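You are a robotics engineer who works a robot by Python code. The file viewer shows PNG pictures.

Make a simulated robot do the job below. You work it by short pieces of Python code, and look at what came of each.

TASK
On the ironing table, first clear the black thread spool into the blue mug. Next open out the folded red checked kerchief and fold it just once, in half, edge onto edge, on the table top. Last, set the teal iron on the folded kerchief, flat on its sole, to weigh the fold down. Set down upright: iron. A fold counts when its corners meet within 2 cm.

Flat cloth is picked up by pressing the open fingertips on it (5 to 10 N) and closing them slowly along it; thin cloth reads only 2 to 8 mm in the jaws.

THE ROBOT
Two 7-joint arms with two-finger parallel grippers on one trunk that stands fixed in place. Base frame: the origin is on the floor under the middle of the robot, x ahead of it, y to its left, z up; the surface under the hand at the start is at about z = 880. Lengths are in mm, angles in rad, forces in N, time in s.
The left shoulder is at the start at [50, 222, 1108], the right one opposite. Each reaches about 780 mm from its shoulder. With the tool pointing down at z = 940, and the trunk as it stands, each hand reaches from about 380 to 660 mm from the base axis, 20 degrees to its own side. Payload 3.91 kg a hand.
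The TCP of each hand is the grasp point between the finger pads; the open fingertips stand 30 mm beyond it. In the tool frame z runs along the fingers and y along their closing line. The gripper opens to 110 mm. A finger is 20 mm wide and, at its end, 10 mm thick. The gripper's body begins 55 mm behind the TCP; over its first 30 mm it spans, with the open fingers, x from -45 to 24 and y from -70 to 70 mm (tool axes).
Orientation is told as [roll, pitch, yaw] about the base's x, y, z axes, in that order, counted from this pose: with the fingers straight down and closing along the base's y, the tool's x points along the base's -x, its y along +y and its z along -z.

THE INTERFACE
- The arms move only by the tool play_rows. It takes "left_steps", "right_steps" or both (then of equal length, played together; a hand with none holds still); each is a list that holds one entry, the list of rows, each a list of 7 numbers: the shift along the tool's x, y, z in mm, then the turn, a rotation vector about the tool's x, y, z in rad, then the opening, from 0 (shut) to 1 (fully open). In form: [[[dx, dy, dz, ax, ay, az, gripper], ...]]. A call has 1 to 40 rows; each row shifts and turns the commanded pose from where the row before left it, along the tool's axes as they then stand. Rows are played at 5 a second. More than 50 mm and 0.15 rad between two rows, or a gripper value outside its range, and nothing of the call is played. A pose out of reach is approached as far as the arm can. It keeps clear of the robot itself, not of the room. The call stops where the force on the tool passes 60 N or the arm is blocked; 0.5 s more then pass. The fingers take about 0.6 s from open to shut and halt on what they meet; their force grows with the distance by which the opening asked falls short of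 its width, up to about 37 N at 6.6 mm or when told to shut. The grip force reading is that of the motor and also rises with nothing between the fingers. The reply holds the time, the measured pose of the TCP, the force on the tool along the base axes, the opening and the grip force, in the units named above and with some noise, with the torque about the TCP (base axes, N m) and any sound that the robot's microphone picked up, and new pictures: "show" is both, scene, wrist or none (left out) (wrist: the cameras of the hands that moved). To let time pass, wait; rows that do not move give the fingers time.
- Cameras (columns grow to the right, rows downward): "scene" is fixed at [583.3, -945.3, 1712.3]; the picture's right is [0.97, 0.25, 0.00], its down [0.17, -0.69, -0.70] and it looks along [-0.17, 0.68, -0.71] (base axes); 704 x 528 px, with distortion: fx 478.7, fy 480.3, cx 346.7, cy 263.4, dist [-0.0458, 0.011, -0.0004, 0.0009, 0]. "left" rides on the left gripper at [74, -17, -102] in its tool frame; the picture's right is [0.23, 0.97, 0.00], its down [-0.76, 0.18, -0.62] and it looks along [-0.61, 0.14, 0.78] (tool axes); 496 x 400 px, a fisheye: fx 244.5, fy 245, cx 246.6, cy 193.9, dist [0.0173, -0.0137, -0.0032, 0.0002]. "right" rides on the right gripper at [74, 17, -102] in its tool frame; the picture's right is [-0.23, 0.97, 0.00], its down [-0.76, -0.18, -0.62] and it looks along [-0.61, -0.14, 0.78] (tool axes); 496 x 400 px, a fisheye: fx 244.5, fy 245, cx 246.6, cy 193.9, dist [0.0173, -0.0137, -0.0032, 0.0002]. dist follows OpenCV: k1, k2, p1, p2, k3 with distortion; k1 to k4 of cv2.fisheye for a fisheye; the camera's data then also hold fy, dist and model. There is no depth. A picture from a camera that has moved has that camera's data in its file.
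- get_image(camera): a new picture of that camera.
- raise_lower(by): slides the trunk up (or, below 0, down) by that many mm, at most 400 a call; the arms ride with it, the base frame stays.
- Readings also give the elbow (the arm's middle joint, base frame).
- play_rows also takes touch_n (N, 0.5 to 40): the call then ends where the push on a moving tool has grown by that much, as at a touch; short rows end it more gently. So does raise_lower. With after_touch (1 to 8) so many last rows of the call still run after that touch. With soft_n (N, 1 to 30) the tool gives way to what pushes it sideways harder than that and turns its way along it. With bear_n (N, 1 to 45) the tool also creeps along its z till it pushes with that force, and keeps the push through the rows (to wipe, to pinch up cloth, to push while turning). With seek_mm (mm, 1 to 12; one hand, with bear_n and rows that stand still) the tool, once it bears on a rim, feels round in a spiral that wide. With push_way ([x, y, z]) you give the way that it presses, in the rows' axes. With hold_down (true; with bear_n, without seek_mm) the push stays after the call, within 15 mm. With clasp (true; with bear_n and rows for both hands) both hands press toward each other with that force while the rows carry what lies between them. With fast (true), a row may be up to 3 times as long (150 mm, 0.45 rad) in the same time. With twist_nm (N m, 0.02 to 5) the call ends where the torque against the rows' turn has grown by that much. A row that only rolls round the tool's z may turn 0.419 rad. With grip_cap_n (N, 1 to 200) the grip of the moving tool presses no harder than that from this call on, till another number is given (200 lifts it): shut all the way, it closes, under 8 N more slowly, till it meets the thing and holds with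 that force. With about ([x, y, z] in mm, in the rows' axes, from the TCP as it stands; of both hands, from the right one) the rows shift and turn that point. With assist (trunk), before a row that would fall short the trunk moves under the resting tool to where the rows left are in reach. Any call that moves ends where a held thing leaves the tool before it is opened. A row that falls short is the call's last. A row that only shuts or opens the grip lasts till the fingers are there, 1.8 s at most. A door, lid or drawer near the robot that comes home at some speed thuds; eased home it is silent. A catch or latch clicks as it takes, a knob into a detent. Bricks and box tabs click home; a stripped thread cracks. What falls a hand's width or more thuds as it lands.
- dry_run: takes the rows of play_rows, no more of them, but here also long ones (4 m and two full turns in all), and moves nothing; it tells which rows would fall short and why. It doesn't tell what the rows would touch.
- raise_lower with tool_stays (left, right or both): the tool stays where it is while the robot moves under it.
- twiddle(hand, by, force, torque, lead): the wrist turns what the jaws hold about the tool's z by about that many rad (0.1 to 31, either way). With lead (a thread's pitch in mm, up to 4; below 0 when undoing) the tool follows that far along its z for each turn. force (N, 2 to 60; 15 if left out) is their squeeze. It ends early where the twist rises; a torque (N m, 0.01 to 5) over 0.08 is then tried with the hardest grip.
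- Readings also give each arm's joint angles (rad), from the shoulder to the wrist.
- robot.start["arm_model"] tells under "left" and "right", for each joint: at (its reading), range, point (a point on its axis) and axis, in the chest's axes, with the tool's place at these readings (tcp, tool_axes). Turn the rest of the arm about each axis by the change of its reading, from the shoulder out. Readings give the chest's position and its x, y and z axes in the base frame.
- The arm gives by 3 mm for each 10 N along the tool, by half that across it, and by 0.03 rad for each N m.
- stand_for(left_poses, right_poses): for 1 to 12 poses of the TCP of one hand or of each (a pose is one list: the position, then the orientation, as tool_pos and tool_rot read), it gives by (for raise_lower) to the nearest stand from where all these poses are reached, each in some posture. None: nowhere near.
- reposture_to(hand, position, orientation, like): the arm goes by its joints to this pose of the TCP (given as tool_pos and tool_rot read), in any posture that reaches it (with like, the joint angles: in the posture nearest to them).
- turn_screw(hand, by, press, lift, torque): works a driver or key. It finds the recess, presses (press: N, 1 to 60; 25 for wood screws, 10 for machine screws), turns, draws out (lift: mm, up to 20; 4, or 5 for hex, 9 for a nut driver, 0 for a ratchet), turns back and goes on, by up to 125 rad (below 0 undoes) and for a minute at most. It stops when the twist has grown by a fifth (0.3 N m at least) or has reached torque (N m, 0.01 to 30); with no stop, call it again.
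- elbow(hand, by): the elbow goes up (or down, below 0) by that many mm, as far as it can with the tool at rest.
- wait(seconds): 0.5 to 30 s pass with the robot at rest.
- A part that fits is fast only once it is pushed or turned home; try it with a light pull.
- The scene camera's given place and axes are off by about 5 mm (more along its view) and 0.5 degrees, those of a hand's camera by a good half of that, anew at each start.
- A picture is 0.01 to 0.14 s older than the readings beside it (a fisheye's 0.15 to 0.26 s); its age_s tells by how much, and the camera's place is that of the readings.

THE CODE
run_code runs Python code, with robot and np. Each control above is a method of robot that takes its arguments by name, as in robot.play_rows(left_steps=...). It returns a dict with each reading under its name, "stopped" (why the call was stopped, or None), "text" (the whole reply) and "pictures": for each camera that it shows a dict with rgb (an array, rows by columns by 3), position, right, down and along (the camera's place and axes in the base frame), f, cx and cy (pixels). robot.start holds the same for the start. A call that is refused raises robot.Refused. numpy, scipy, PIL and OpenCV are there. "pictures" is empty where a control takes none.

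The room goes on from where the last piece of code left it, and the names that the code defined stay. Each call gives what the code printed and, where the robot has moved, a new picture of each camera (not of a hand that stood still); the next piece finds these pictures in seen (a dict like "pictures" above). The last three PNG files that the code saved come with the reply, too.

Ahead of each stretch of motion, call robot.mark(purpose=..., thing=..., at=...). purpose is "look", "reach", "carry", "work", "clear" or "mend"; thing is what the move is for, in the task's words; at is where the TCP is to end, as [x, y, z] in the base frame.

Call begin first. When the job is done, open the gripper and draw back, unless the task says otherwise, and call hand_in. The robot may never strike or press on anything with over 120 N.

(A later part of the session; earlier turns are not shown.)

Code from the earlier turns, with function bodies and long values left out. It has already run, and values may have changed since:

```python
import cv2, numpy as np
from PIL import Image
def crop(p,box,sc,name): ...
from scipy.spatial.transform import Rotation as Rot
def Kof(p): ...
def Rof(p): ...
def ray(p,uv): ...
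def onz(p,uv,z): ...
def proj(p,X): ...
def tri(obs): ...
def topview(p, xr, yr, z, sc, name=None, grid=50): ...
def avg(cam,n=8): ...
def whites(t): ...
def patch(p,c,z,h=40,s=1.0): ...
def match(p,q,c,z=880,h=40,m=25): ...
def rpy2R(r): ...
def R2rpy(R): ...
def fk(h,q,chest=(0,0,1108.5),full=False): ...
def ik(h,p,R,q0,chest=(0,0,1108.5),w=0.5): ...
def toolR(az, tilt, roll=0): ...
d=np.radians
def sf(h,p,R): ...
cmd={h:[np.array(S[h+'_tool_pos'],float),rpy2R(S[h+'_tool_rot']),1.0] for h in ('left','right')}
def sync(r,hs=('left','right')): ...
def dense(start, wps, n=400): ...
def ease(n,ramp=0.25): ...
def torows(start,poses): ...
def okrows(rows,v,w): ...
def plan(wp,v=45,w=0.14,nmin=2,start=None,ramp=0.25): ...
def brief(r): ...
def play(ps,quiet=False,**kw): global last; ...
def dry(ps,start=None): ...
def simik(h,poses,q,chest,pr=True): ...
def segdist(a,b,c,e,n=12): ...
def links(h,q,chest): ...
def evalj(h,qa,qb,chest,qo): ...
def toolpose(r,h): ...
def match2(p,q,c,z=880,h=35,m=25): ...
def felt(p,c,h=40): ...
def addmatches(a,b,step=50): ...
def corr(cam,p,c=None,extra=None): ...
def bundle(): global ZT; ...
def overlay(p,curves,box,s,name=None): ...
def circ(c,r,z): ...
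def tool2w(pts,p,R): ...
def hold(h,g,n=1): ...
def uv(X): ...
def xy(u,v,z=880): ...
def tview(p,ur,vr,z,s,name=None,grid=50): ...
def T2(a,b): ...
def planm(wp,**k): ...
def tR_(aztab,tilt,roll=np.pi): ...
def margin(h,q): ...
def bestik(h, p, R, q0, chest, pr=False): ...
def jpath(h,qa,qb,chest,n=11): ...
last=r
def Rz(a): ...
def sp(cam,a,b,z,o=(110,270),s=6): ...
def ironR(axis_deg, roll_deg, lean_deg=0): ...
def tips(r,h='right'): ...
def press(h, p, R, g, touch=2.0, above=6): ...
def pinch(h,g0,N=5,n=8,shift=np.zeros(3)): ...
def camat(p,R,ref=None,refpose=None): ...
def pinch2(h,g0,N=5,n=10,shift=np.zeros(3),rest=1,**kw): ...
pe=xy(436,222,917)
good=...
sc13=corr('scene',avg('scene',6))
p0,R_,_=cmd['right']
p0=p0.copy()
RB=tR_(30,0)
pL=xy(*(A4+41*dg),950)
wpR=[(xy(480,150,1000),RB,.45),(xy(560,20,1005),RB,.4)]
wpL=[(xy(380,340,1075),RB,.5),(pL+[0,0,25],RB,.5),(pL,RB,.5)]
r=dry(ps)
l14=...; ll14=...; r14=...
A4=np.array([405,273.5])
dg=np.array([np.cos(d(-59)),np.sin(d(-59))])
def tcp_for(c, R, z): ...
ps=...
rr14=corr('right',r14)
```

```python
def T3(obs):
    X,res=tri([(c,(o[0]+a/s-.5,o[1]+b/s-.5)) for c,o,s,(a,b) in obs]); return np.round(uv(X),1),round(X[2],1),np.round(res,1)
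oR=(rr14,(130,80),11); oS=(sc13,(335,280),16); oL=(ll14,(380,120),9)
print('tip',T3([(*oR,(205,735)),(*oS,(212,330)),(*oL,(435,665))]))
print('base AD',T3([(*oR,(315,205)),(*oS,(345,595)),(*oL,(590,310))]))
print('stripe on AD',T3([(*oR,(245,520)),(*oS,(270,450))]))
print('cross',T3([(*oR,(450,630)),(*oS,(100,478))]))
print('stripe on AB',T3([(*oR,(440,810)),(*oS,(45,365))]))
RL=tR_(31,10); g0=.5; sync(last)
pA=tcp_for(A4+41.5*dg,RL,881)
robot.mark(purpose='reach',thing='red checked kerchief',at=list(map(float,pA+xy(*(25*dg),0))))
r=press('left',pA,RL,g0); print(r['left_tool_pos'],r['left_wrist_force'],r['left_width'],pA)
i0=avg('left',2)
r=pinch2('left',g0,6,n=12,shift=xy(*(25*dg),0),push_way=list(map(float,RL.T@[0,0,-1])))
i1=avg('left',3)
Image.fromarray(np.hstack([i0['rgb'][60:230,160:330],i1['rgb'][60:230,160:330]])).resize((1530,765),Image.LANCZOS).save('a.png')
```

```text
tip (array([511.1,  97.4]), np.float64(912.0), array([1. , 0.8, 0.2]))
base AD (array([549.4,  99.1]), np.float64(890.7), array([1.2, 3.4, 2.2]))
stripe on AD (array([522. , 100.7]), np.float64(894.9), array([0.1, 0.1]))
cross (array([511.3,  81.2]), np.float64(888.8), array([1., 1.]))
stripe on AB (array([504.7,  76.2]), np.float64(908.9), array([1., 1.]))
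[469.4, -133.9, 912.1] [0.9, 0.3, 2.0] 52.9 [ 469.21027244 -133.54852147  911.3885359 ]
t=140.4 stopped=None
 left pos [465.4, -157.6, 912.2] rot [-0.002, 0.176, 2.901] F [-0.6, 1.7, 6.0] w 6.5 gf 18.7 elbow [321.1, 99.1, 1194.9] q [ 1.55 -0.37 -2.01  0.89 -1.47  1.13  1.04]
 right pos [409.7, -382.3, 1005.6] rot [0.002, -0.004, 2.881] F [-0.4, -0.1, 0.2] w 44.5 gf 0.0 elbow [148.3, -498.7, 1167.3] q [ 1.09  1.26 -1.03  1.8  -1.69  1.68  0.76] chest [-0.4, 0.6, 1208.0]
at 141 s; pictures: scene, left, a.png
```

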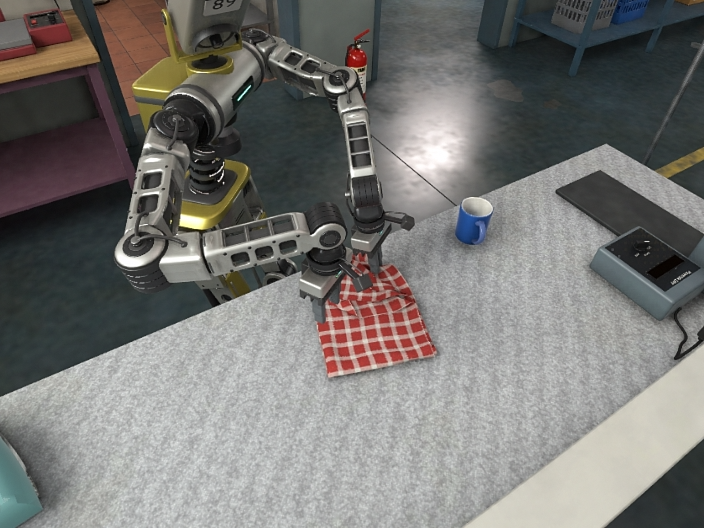

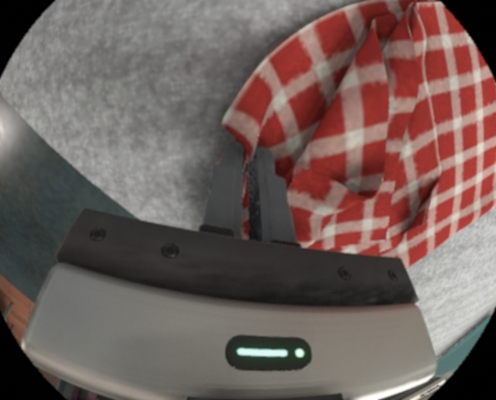

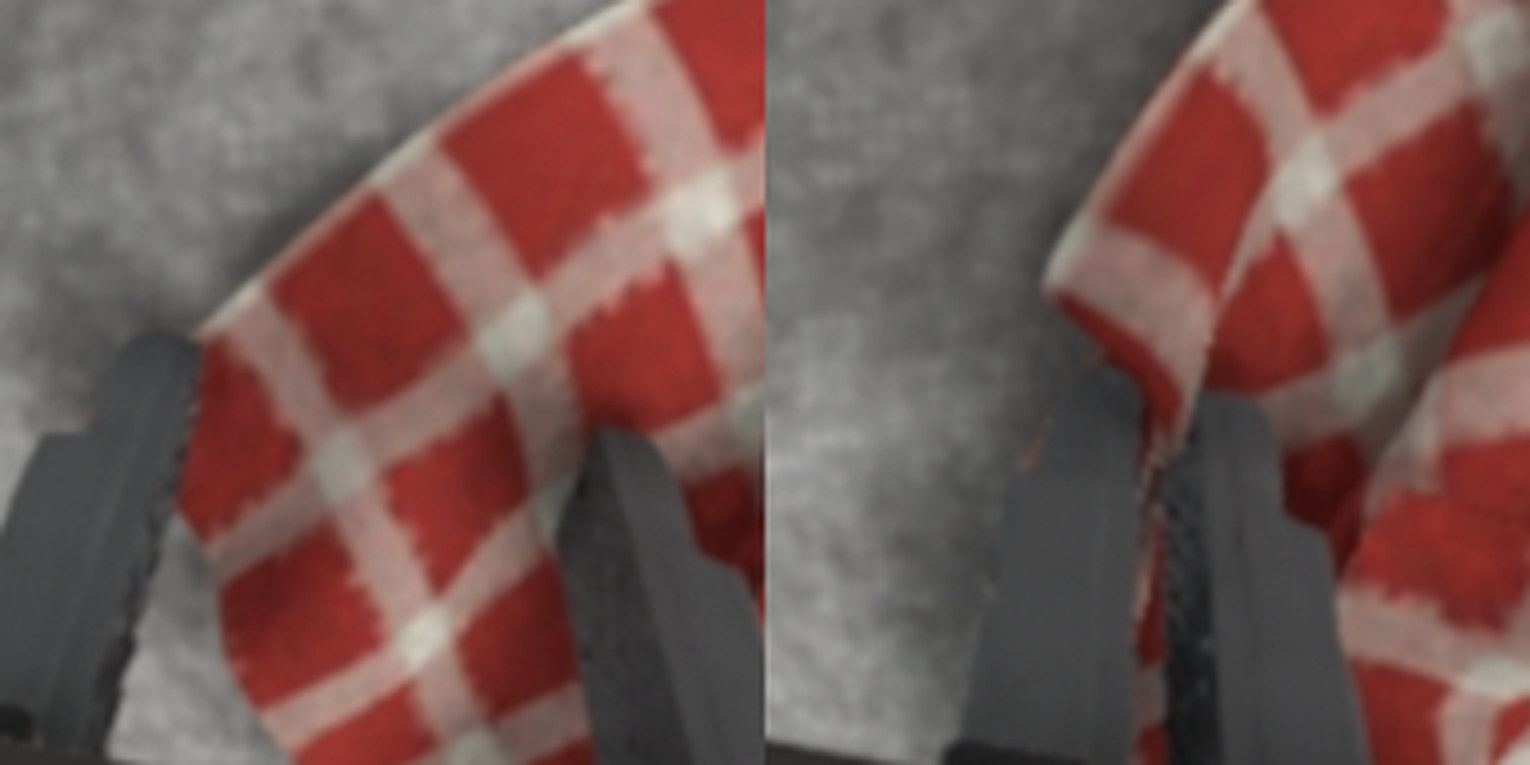

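```python
sync(last); pl,Rl,_=cmd['left']; tipL=pl+30*Rl[:,2]
Rl2=Rot.from_rotvec(xy(np.cos(d(31)),np.sin(d(31)),0)*d(-26)).as_matrix()@Rl; print(np.round(uv(Rl2[:,2]),2))
pl2=tipL+[0,0,7]-30*Rl2[:,2]
pe=xy(517.5,87,924)
wpR=[(pe+xy(8,-14,50),RB,.42),(pe+[0,0,34],RB,.42)]
ps=plan({'right':wpR,'left':[(pl2,Rl2,0)]},v=25,w=.09)
r=dry(ps)
if 'every row' in r['text']:
    robot.mark(purpose='reach',thing='red checked kerchief',at=list(map(float,pe)))
    play(ps)
    r15=avg('right',4); rr15=corr('right',r15); T=tips(last)
    overlay(rr15,[t-[0,0,34] for t in T]+[xy(511,97,912)[None]],(150,40,350,220),5,'a.png')
```

```text
[ 0.37 -0.28]
7 rows: every row is in reach
t=142.3 stopped=None
 left pos [467.5, -147.3, 915.4] rot [0.458, 0.158, 2.974] F [1.2, 0.6, 2.6] w 2.7 gf 36.8 elbow [344.4, 193.7, 1170.3] q [ 1.46 -0.04 -1.87  1.18 -1.43  0.79  0.96]
 right pos [427.1, -304.3, 961.6] rot [0.004, -0.004, 2.881] F [0.4, 0.1, -0.1] w 45.4 gf 0.2 elbow [194.4, -473.6, 1133.6] q [ 1.04  1.06 -1.09  1.82 -1.81  1.65  0.96] chest [-0.0, 0.4, 1208.0]
at 142 s; pictures: scene, right, left, a.png
```

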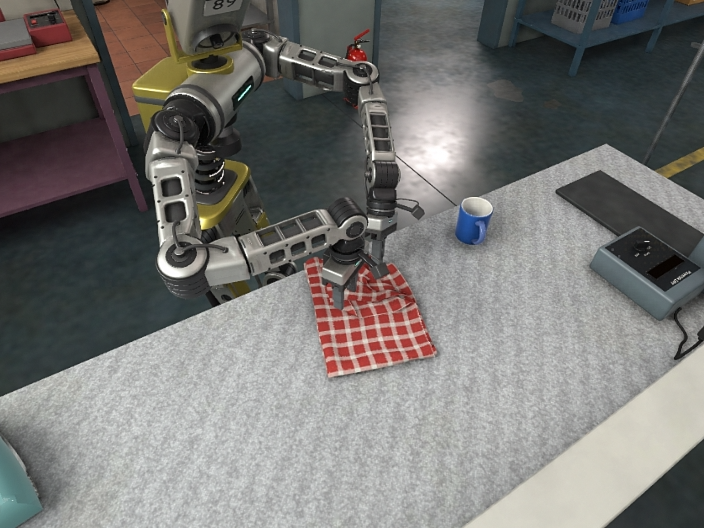

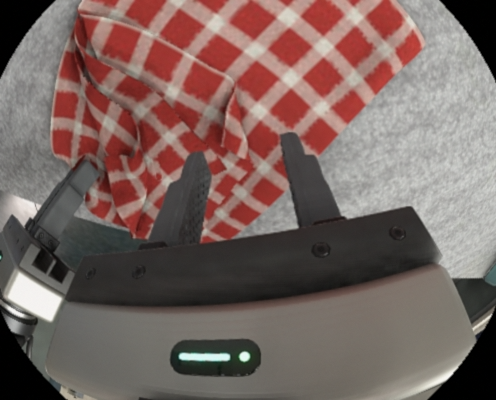

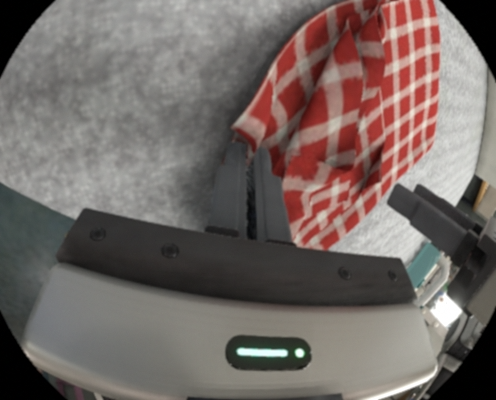

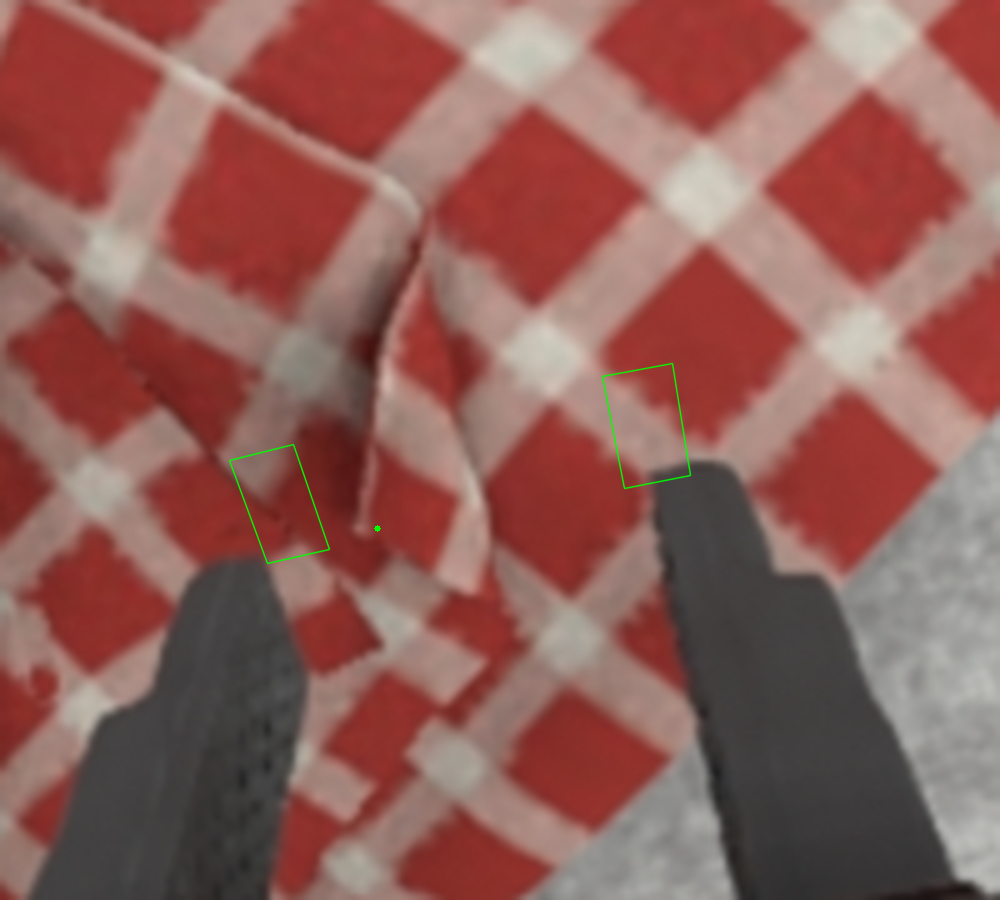

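```python
sync(last)
pe=xy(516,89.5,923)
ps=plan({'right':[(pe+xy(-1,2,14),RB,.42),(pe,RB,.42)],'left':[(cmd['left'][0]+[0,0,2],cmd['left'][1],0)]},v=14)
play(ps,quiet=True)
r=play({'right':[(pe,RB,g) for g in (.3,.18,.08,0,0)]})
crop(avg('right',3),(160,60,330,230),6,'a.png')
```

```text
t=144.9 stopped=None
 left pos [467.8, -145.8, 916.1] rot [0.456, 0.158, 2.974] F [0.7, 0.3, -0.9] w 2.7 gf 37.5 elbow [344.4, 190.4, 1171.8] q [ 1.47 -0.03 -1.87  1.18 -1.43  0.79  0.96]
 right pos [428.1, -303.0, 921.2] rot [0.0, 0.003, 2.88] F [1.1, -0.5, 0.4] w 1.8 gf 37.3 elbow [194.2, -471.6, 1121.3] q [ 0.97  1.04 -1.12  1.79 -1.87  1.55  0.95] chest [0.1, 0.3, 1208.0]
at 145 s; pictures: scene, right, a.png
```

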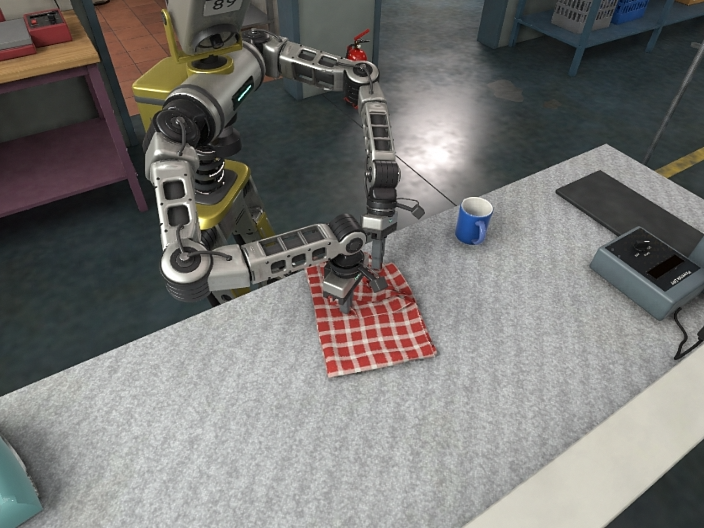

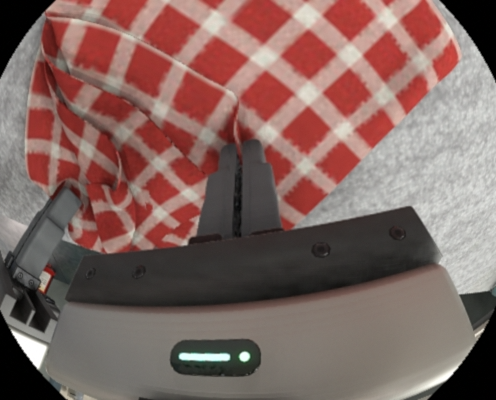

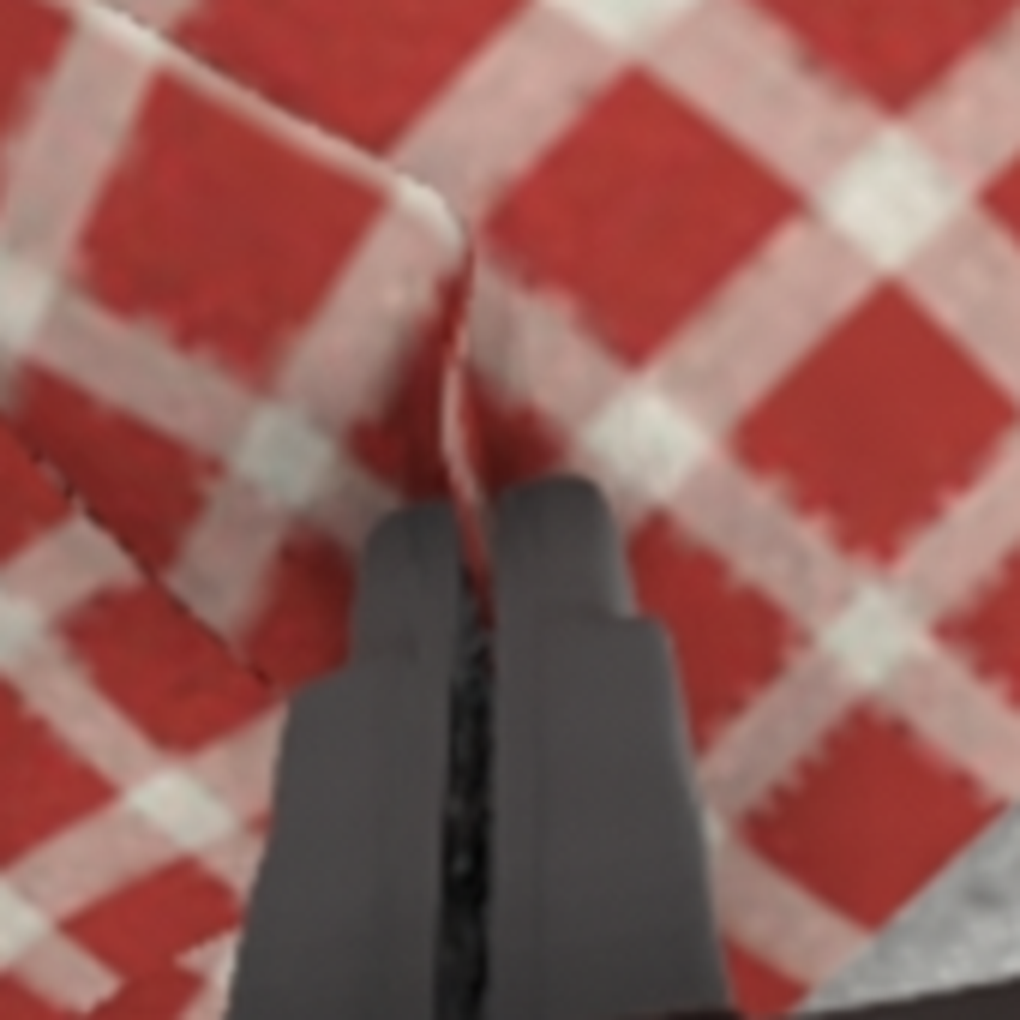

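```python
def tipP(u,v,z,R): return xy(u,v,z)-30*R[:,2]
def W_(u,v,z,az,tilt,g=0): R=tR_(az,tilt); return (tipP(u,v,z,R),R,g)
sync(last)
RLm=Rot.from_rotvec(xy(np.cos(d(20)),np.sin(d(20)),0)*d(-14)).as_matrix()@tR_(20,30)
for tl,tr_,azr,ur in ((65,65,0,545),(65,75,10,560),(60,50,10,580)):
    wpL=[(tipP(445,245,1060,RLm),RLm,0),W_(440,275,1320,5,tl)]
    wpR=[W_(575,-70,1090,20,28),W_(ur,-268,1350,azr,tr_)]
    ps=plan({'left':wpL,'right':wpR},v=32,w=.1); dry(ps)
    o=simik('right',ps['right'][1::3],last['right_joint angles'],np.array(last['chest position']),False); print(np.round(o[-1][0],2),np.round(uv(o[-1][2])),round(o[-1][2][2]))
print([round(float(np.linalg.norm(a[0]+30*a[1][:,2]-b[0]-30*b[1][:,2]))) for a,b in zip(ps['left'],ps['right'])])
```

```text
24 rows: every row is in reach
[ 1.51  2.33 -0.55  2.14 -1.65  1.45  0.62] [ 211. -418.] 1237
24 rows: every row is in reach
[ 1.69  2.41 -0.75  2.16 -1.62  1.16  0.41] [ 191. -419.] 1197
24 rows: every row is in reach
[ 1.31  2.15 -0.41  1.79 -1.5   1.63  0.36] [ 268. -404.] 1266
[153, 161, 173, 188, 207, 229, 253, 276, 299, 321, 343, 365, 386, 407, 429, 450, 471, 492, 512, 528, 542, 552, 559, 562]
at 145 s; pictures: scene
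```

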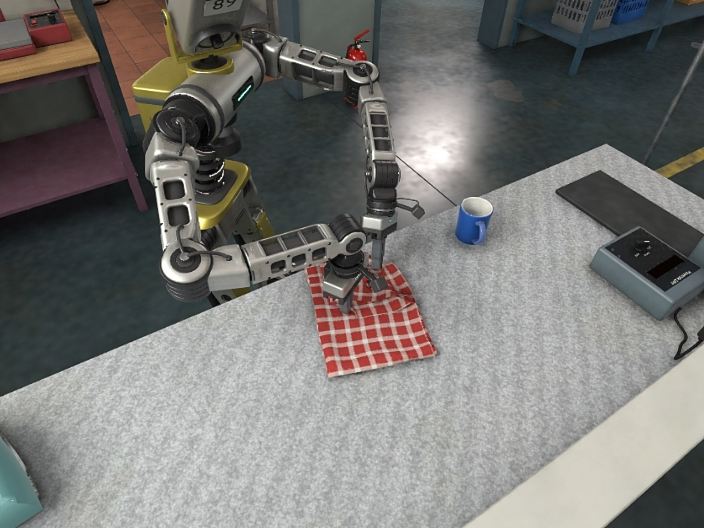

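```python
wpL=[(tipP(448,250,1060,RLm),RLm,0),W_(455,290,1325,10,65)]
wpR=[W_(600,-60,1090,20,30),W_(625,-238,1355,5,70)]
ps=plan({'left':wpL,'right':wpR},v=32,w=.1,ramp=.3); r=dry(ps)
if 'every row' in r['text']:
    robot.mark(purpose='work',thing='red checked kerchief',at=list(map(float,wpR[-1][0])))
    r=play(ps)
    seq=[robot.get_image(camera='scene') for _ in range(8)]
    print([ (q.get('time')) for q in seq])
    seq=[q['pictures']['scene'] if 'pictures' in q else q for q in seq]
    Image.fromarray(np.vstack([np.hstack([q['rgb'][60:420,60:500] for q in seq[i:i+4]]) for i in (0,4)])).save('a.png')
```

```text
25 rows: every row is in reach
t=150.3 stopped=None
 left pos [503.5, -101.4, 1337.8] rot [0.004, 1.136, 2.535] F [0.8, -0.2, -0.2] w 2.6 gf 36.7 elbow [280.4, 273.3, 1393.3] q [ 2.26  0.24 -1.68  1.59 -1.83  0.85  1.08]
 right pos [251.3, -591.7, 1361.3] rot [-0.025, 1.22, 2.415] F [-0.6, 0.0, -0.3] w 1.8 gf 37.2 elbow [-112.7, -468.5, 1249.3] q [ 1.42  2.21 -0.66  2.04 -1.81  1.2   0.64] chest [0.1, 0.3, 1208.0]
[None, None, None, None, None, None, None, None]
at 151 s; pictures: scene, right, left, a.png
```

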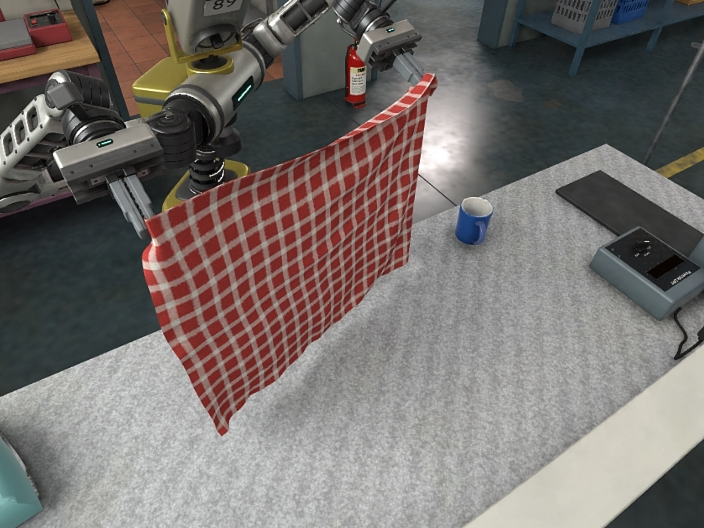

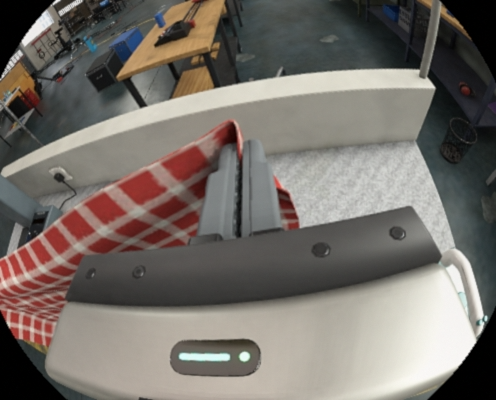

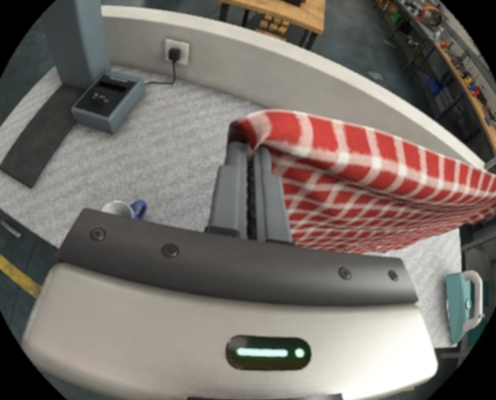

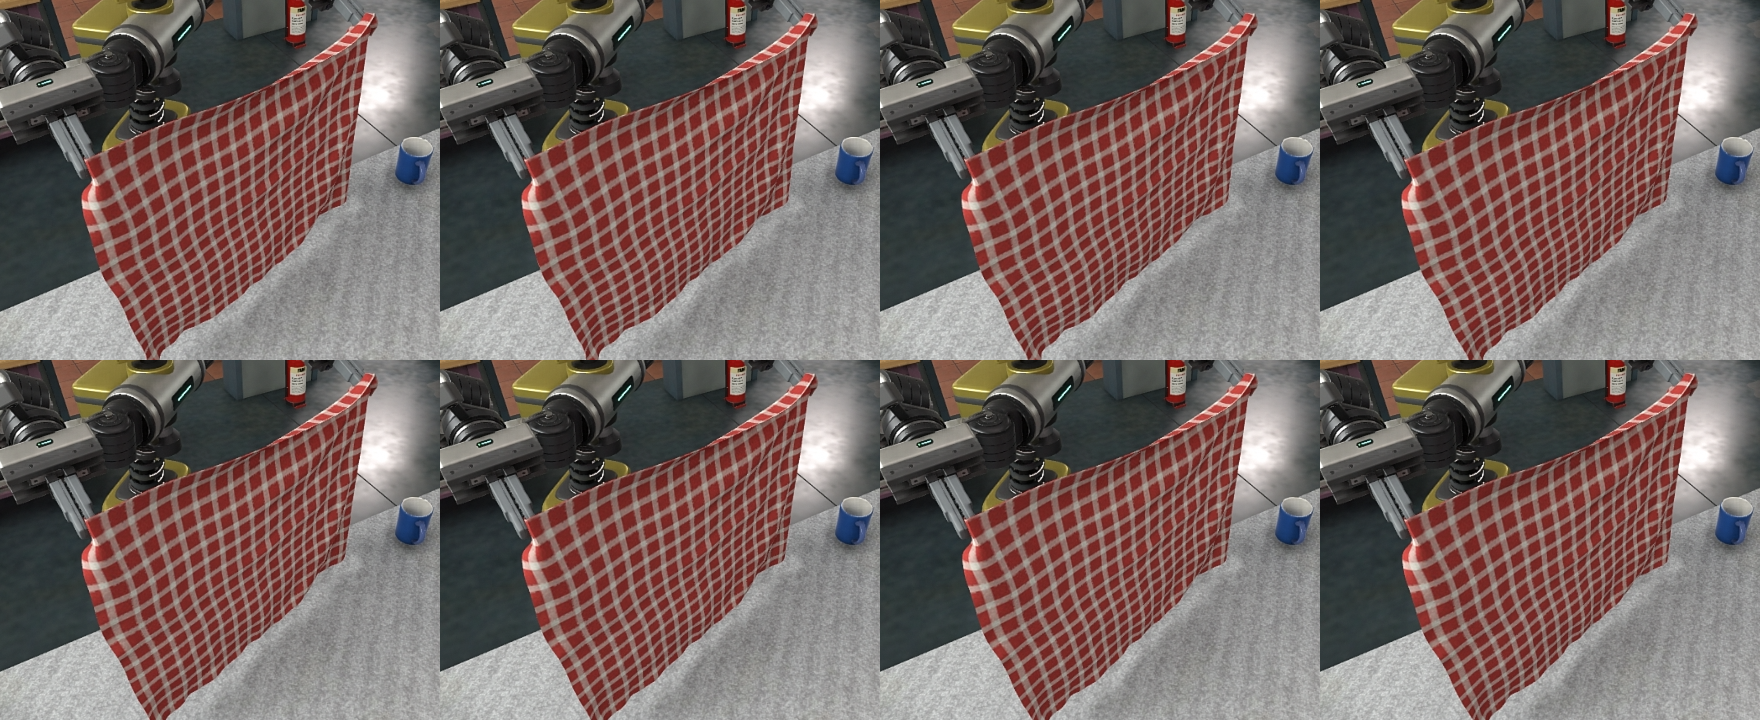

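```python
sc16=corr('scene',avg('scene',6)); l16=avg('left',4); r16=avg('right',4); ll16=corr('left',l16); rr16=corr('right',r16)
crop(sc16,(120,50,470,450),3,'a.png')
tl=toolpose(last,'left'); tr_=toolpose(last,'right'); tL=tl[0]+30*tl[1][:,2]; tRr=tr_[0]+30*tr_[1][:,2]
print('tips',uv(tL),tL[2],uv(tRr),tRr[2],np.linalg.norm(tL-tRr))
e1=(tRr-tL); e1[2]=0; e1/=np.linalg.norm(e1); nn=np.array([-e1[1],e1[0],0])
def onplane(cam,px,p0,n): dd=ray(cam,px)[0]; return cam['position']+dd*((p0-cam['position'])@n)/(dd@n)
for nm,px in (('BR',(222,436)),('BL',(408,265)),('Bmid',(338,322)),('topmid',(320,150))):
    X=onplane(sc16,px,tL,nn); print(nm,np.round(uv(X)),round(X[2]))
def chain(rows,L=0.43,k=0,c=0,N=14,mu=.5,T=None,dt=0.002,frames=False):
    # rows: (s,z) of the held edge per 0.2 s, z above the table; arrays over cases in k,c
    rows=np.array(rows)/1000; t=np.arange(len(rows))*.2; T=T or t[-1]+.6
    tt=np.arange(0,T,dt); H=np.c_[np.interp(tt,t,rows[:,0]),np.interp(tt,t,rows[:,1])]
    w=int(.16/dt); H=np.c_[[np.convolve(np.r_[[H[0,i]]*(w-1),H[:,i]],np.ones(w)/w,'valid') for i in (0,1)]].T
    k=np.array(k,float)[:,None,None]; c=np.array(c,float)[:,None,None]; B=len(k); l=L/N
    x=np.zeros((B,N+1,2)); x[...,0]=H[0,0]; x[...,1]=H[0,1]-l*np.arange(N+1); v=np.zeros_like(x); F=[]
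    for i in range(len(tt)):
        tg=np.gradient(x,axis=1); tg/=np.linalg.norm(tg,axis=2,keepdims=True)+1e-9; nr=np.stack([-tg[...,1],tg[...,0]],-1)
        vn=(v*nr).sum(2,keepdims=True); v=v+dt*(-k*np.abs(vn)*vn*nr-c*v); v[...,1]-=9.81*dt
        y=x+v*dt; y[:,0]=H[i]; pen=np.maximum(0,-y[...,1]); dx=y[...,0]-x[...,0]
        y[...,0]-=np.sign(dx)*np.minimum(np.abs(dx),mu*pen); y[...,1]+=pen
        for it in range(6):
            for o in (0,1):
                a=y[:,o:-1:2]; b=y[:,o+1::2]; e=b-a; n_=np.linalg.norm(e,axis=2,keepdims=True); cr=e*(1-l/n_)
                wa=np.full((1,a.shape[1],1),.5)
                if o==0: wa[0,0]=0
                a+=wa*cr; b-=(1-wa)*cr
        y[...,1]=np.maximum(y[...,1],0); v=(y-x)/dt; x=y
        if frames and i%50==0: F.append(x.copy())
    return (x,F) if frames else x
K=[0,2.5,5,8,0,3]; Cc=[0,0,0,0,1.5,1]
for name,rows in {
 'a':[(455,445),(530,445),(620,430),(645,390),(630,320),(590,250),(545,190)],
 'b':[(455,445),(410,450),(400,455),(490,455),(610,440),(645,390),(630,310),(590,240),(545,190)],
 'c':[(455,445),(410,450),(400,455),(520,455),(640,430),(640,340),(610,260),(570,200)],
 'd':[(455,445),(410,455),(390,465),(470,470),(600,460),(645,400),(630,290),(590,220)],
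 'e':[(455,445),(410,455),(390,465),(470,470),(600,460),(645,430),(640,350),(610,260),(570,200)],
 'f':[(455,445),(410,455),(380,465),(420,470),(540,465),(645,430),(640,330),(610,240),(570,190)],
}.items():
    x=chain(rows,k=K,c=Cc); print(name,np.round(x[:,-1,0]*1000),np.round(x[:,:,0].max(1)*1000))
```

```text
tips [454.27922139 289.43465973] 1325.1633304690554 [ 624.36461945 -237.76501831] 1350.993849121598 554.5590670500335
BR [ 628. -249.] 847
BL [445. 317.] 846
Bmid [527.  64.] 874
topmid [539.  27.] 1324
a [702. 642. 596. 576. 635. 595.] [763. 734. 719. 699. 727. 718.]
b [754. 652. 586. 539. 659. 596.] [785. 744. 709. 693. 751. 719.]
c [708. 608. 545. 500. 612. 552.] [770. 731. 698. 685. 735. 705.]
d [699. 625. 558. 518. 666. 567.] [760. 747. 712. 672. 758. 721.]
e [801. 732. 627. 584. 742. 640.] [801. 793. 719. 706. 803. 733.]
f [770. 633. 559. 519. 657. 569.] [800. 756. 713. 672. 750. 722.]
at 153 s; pictures: a.png
```

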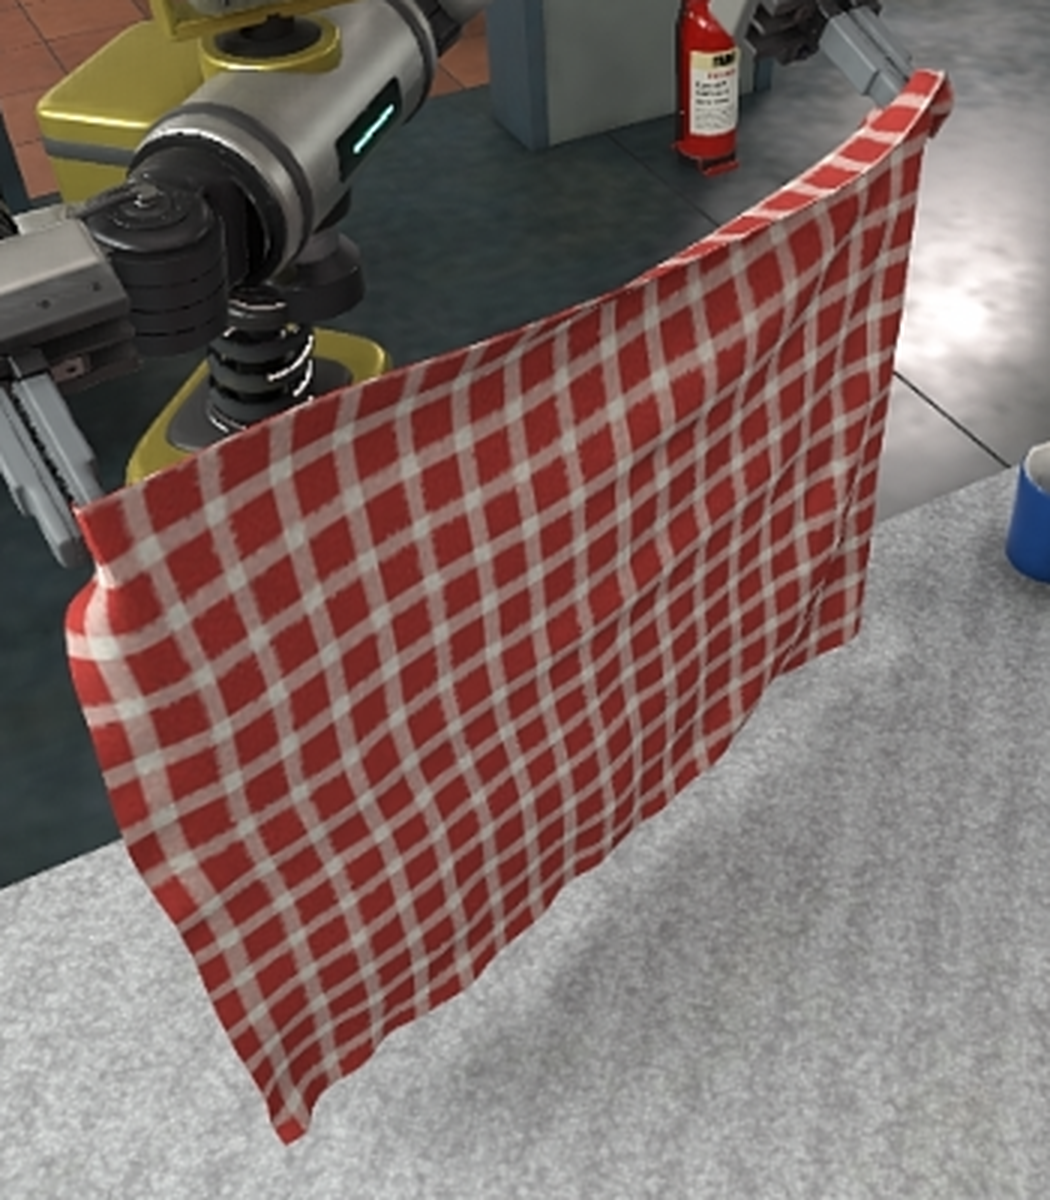

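```python
crop(l16,(220,90,496,280),5,'a.png'); crop(r16,(0,100,310,370),4,'b.png')
# epipolar helper: where the scene's bottom corners would show in the hand cameras for several heights
for nm,px in (('BR',(222,436)),('BL',(408,265))):
    for z in (880,890,900,910,920):
        X=onz(sc16,px,z); print(nm,z,np.round(uv(X)),np.round(proj(ll16,X)),np.round(proj(rr16,X)))
```

```text
BR 880 [ 645. -249.] [393. 253.] [293. 275.]
BR 890 [ 650. -250.] [395. 251.] [293. 272.]
BR 900 [ 656. -250.] [397. 249.] [293. 269.]
BR 910 [ 661. -250.] [399. 246.] [293. 266.]
BR 920 [ 666. -250.] [401. 244.] [292. 263.]
BL 880 [470. 295.] [205. 260.] [105. 331.]
BL 890 [477. 288.] [209. 257.] [104. 328.]
BL 900 [484. 282.] [213. 254.] [103. 326.]
BL 910 [492. 275.] [217. 252.] [103. 324.]
BL 920 [499. 268.] [222. 249.] [102. 321.]
at 153 s; pictures: a.png, b.png
```

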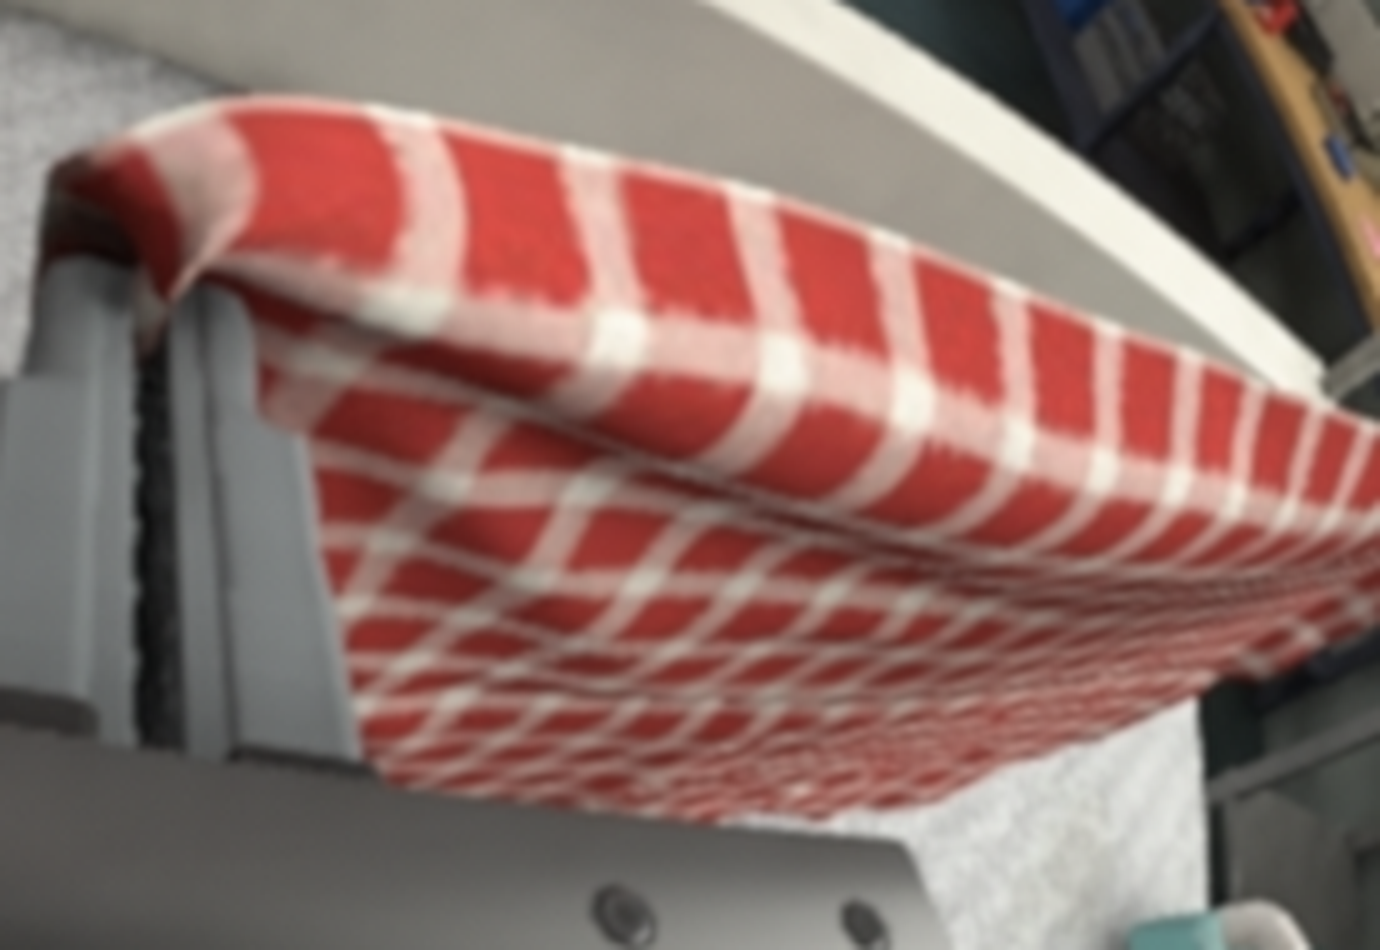

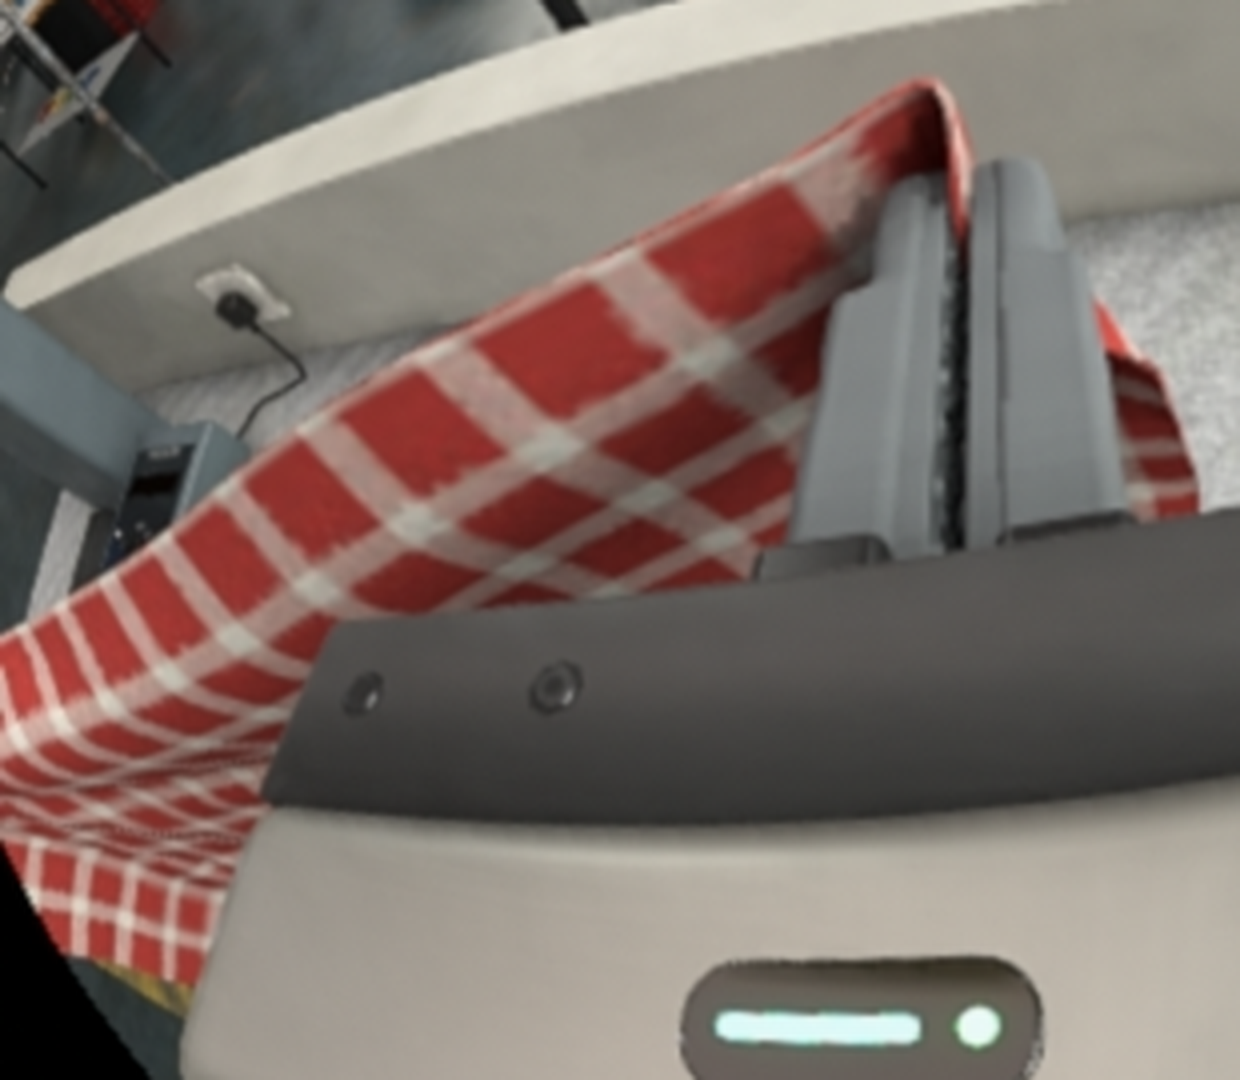

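```python
al=29.; E2=np.array([np.cos(d(al)),np.sin(d(al))]); E1=np.array([np.sin(d(al)),-np.cos(d(al))]); SEP=568
def rollR(az,tilt,side): # side>0: fingers lean toward the robot's right (along the edge)
    return Rot.from_rotvec(-xy(np.cos(d(az)),np.sin(d(az)),0)*d(side)).as_matrix()@tR_(az,tilt)
def WR(c,z,R,g=0): return (xy(*c,z)-30*R[:,2],R,g)
sync(last)
def layplan(Lf,zL=1342,zR=1368):
    Rf=Lf+SEP*E1
    out={'left':[WR(Lf,zL,tR_(2,82))],'right':[WR(Rf,zR,tR_(2,76))]}
    fr=[0.12,0.35,0.65,0.88,1.0]; L=[];Rr=[]
    for f,(aL,tL_,sL),(aR,tR2) in zip(fr,[(4,76,0),(10,55,4),(18,28,14),(24,10,22),(26,6,24)],[(4,70),(10,55),(18,38),(22,28),(24,26)]):
        x=410*(f+0.10*np.sin(np.pi*f))-18*(1-f)**4
        L.append(WR(Lf-x*E2,zL+(897-zL)*f,rollR(aL,tL_,sL))); Rr.append(WR(Rf-x*440/410*E2,zR+(897-zR)*f,tR_(aR,tR2)))
    return out,{'left':L,'right':Rr}
for uL in (650,640,630):
    out,lay=layplan(np.array([uL,290.]))
    ps=plan(out,v=30); ps2=plan(lay,v=32,start={h:out[h][-1] for h in out})
    print(uL,len(ps['left']),len(ps2['left'])); dry({h:ps[h]+ps2[h] for h in ps})
```

```text
650 13 26
39 rows: every row is in reach
640 13 26
39 rows: every row is in reach
630 13 26
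39 rows: every row is in reach
at 153 s; pictures: scene
```

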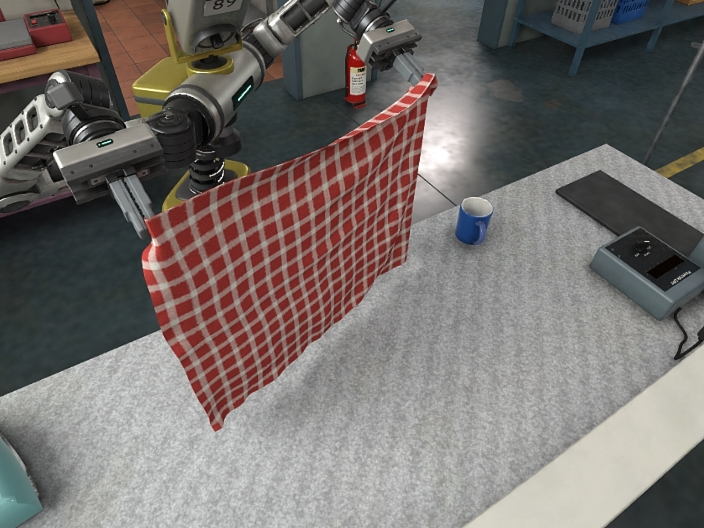

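```python
Lf=np.array([650,290.]); out,lay=layplan(Lf)
ps=plan(out,v=26,ramp=.45)
robot.mark(purpose='work',thing='red checked kerchief',at=list(map(float,out['right'][-1][0])))
r=play(ps)
r=robot.wait(seconds=1.0); last=r; print(r.get('left_mean force'),r.get('right_mean force'))
def tipsuv(r=None):
    r=r or last; o=[]
    for h in ('left','right'):
        p,R=toolpose(r,h); o.append(p+30*R[:,2])
    print('tips',[(np.round(uv(t),1),round(t[2],1)) for t in o],'sep %.1f'%np.linalg.norm(o[0]-o[1])); return o
tipsuv()
```

```text
t=157.4 stopped=None
 left pos [640.5, -234.9, 1343.4] rot [0.003, 1.431, 2.383] F [-1.2, -4.8, -0.3] w 2.6 gf 36.9 elbow [297.5, 80.5, 1293.7] q [ 1.91 -0.42 -1.53  0.36 -1.5   0.39  0.13]
 right pos [484.4, -781.3, 1378.8] rot [0.014, 1.33, 2.407] F [2.1, 4.3, -0.7] w 1.8 gf 36.9 elbow [194.4, -478.0, 1256.0] q [ 1.79  1.06 -0.52  0.61 -2.62  0.92 -0.09] chest [0.1, 0.2, 1206.4]
[-1.14, -4.28, -0.07] [1.39, 4.59, -0.34]
tips [(array([648.3, 287.9]), np.float64(1339.2)), (array([ 924.2, -208. ]), np.float64(1371.9))] sep 568.5
at 158 s; pictures: scene, right, left
```

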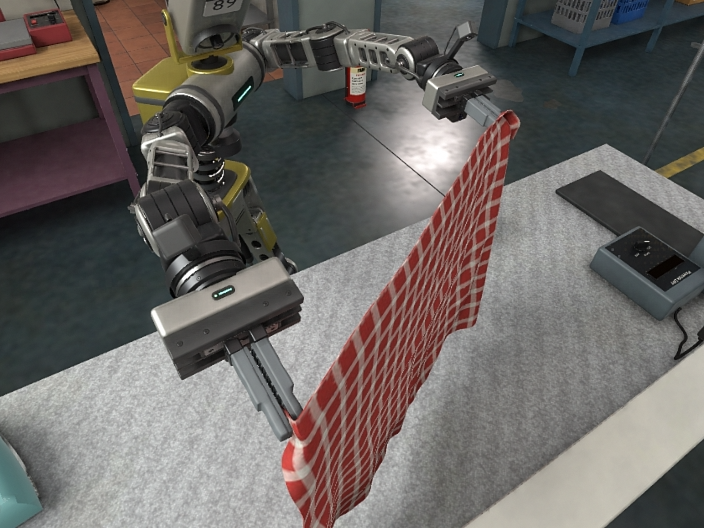

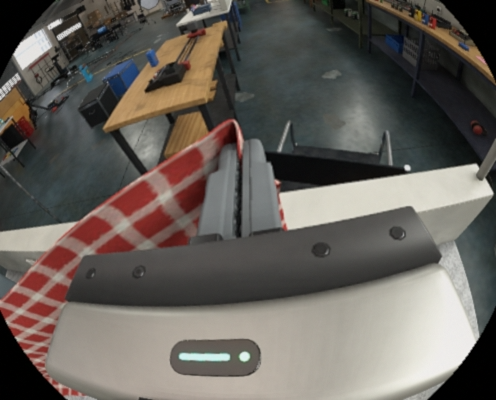

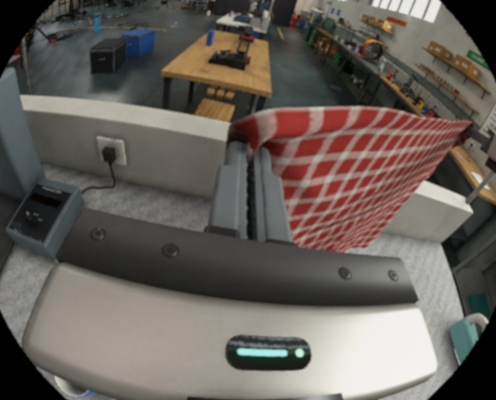

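```python
sync(last); SEP=557
Lf=np.array([648.3,287.9])+4*E1; Rf=Lf+SEP*E1
def laypt(f,oL,oR,zL=1310,zR=1342,XL=388,XR=428):
    k=f+0.07*np.sin(np.pi*f)
    return WR(Lf-XL*k*E2,zL+(897-zL)*f,rollR(*oL)),WR(Rf-XR*k*E2,zR+(897-zR)*f,tR_(*oR))
pts=[laypt(0,(3,80,0),(3,75)),laypt(.15,(5,72,0),(5,68)),laypt(.45,(12,48,7),(13,50))]
pts2=[laypt(.7,(19,25,15),(19,36)),laypt(.9,(24,9,22),(22,28)),laypt(1,(26,6,24),(24,26))]
ps=plan({'left':[p[0] for p in pts],'right':[p[1] for p in pts]},v=22,w=.09)
r=dry(ps)
if 'every row' in r['text']:
    robot.mark(purpose='work',thing='red checked kerchief',at=list(map(float,pts2[-1][1][0])))
    play(ps); tipsuv()
```

```text
22 rows: every row is in reach
t=163.2 stopped=None
 left pos [452.1, -191.5, 1146.6] rot [0.179, 0.831, 2.704] F [0.6, -1.1, 0.5] w 2.6 gf 36.5 elbow [310.3, 174.9, 1340.8] q [ 2.07 -0.09 -1.83  1.58 -1.9   0.86  1.44]
 right pos [274.8, -721.1, 1158.8] rot [0.003, 0.87, 2.58] F [0.6, 1.4, -0.1] w 1.8 gf 37.3 elbow [-85.5, -478.2, 1269.9] q [ 1.17  2.16 -1.21  1.58 -1.39  0.72  0.04] chest [1.6, -0.6, 1206.2]
tips [(array([477.3, 187.1]), np.float64(1126.7)), (array([ 726.8, -310. ]), np.float64(1139.5))] sep 556.3
at 163 s; pictures: scene, right, left
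```

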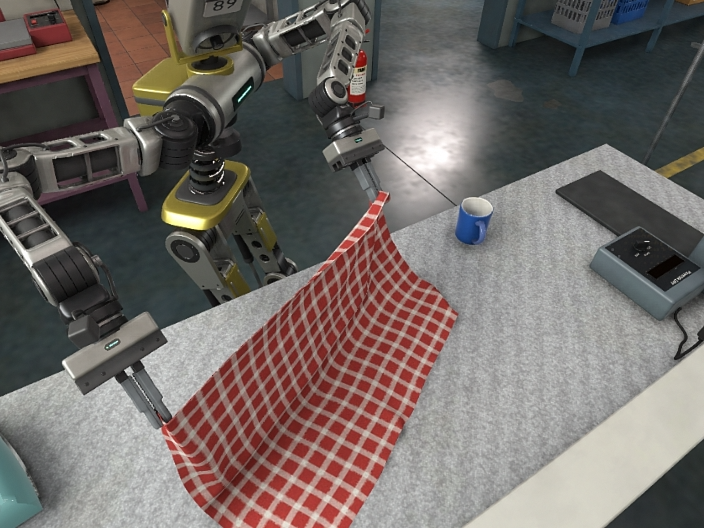

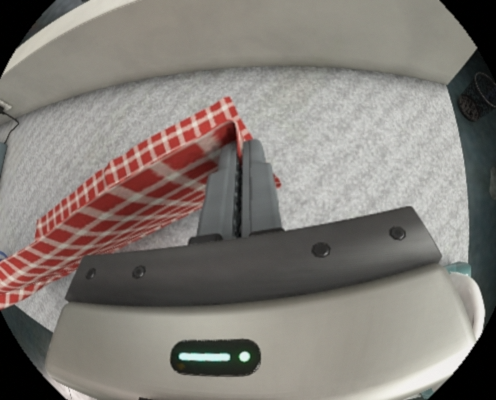

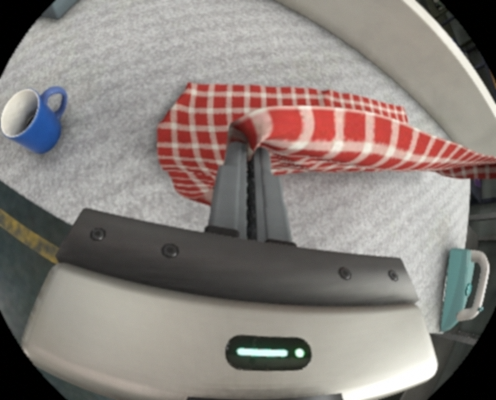

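```python
sc17=corr('scene',avg('scene',5)); ll17=corr('left',avg('left',4)); rr17=corr('right',avg('right',4))
tview(sc17,(300,1020),(-500,420),882,1.3,'a.png',50); tview(rr17,(600,1030),(-450,100),882,2,'b.png',50); tview(ll17,(400,1000),(-300,420),882,1.6,'c.png',50)
```

```text
at 164 s; pictures: a.png, b.png, c.png
```

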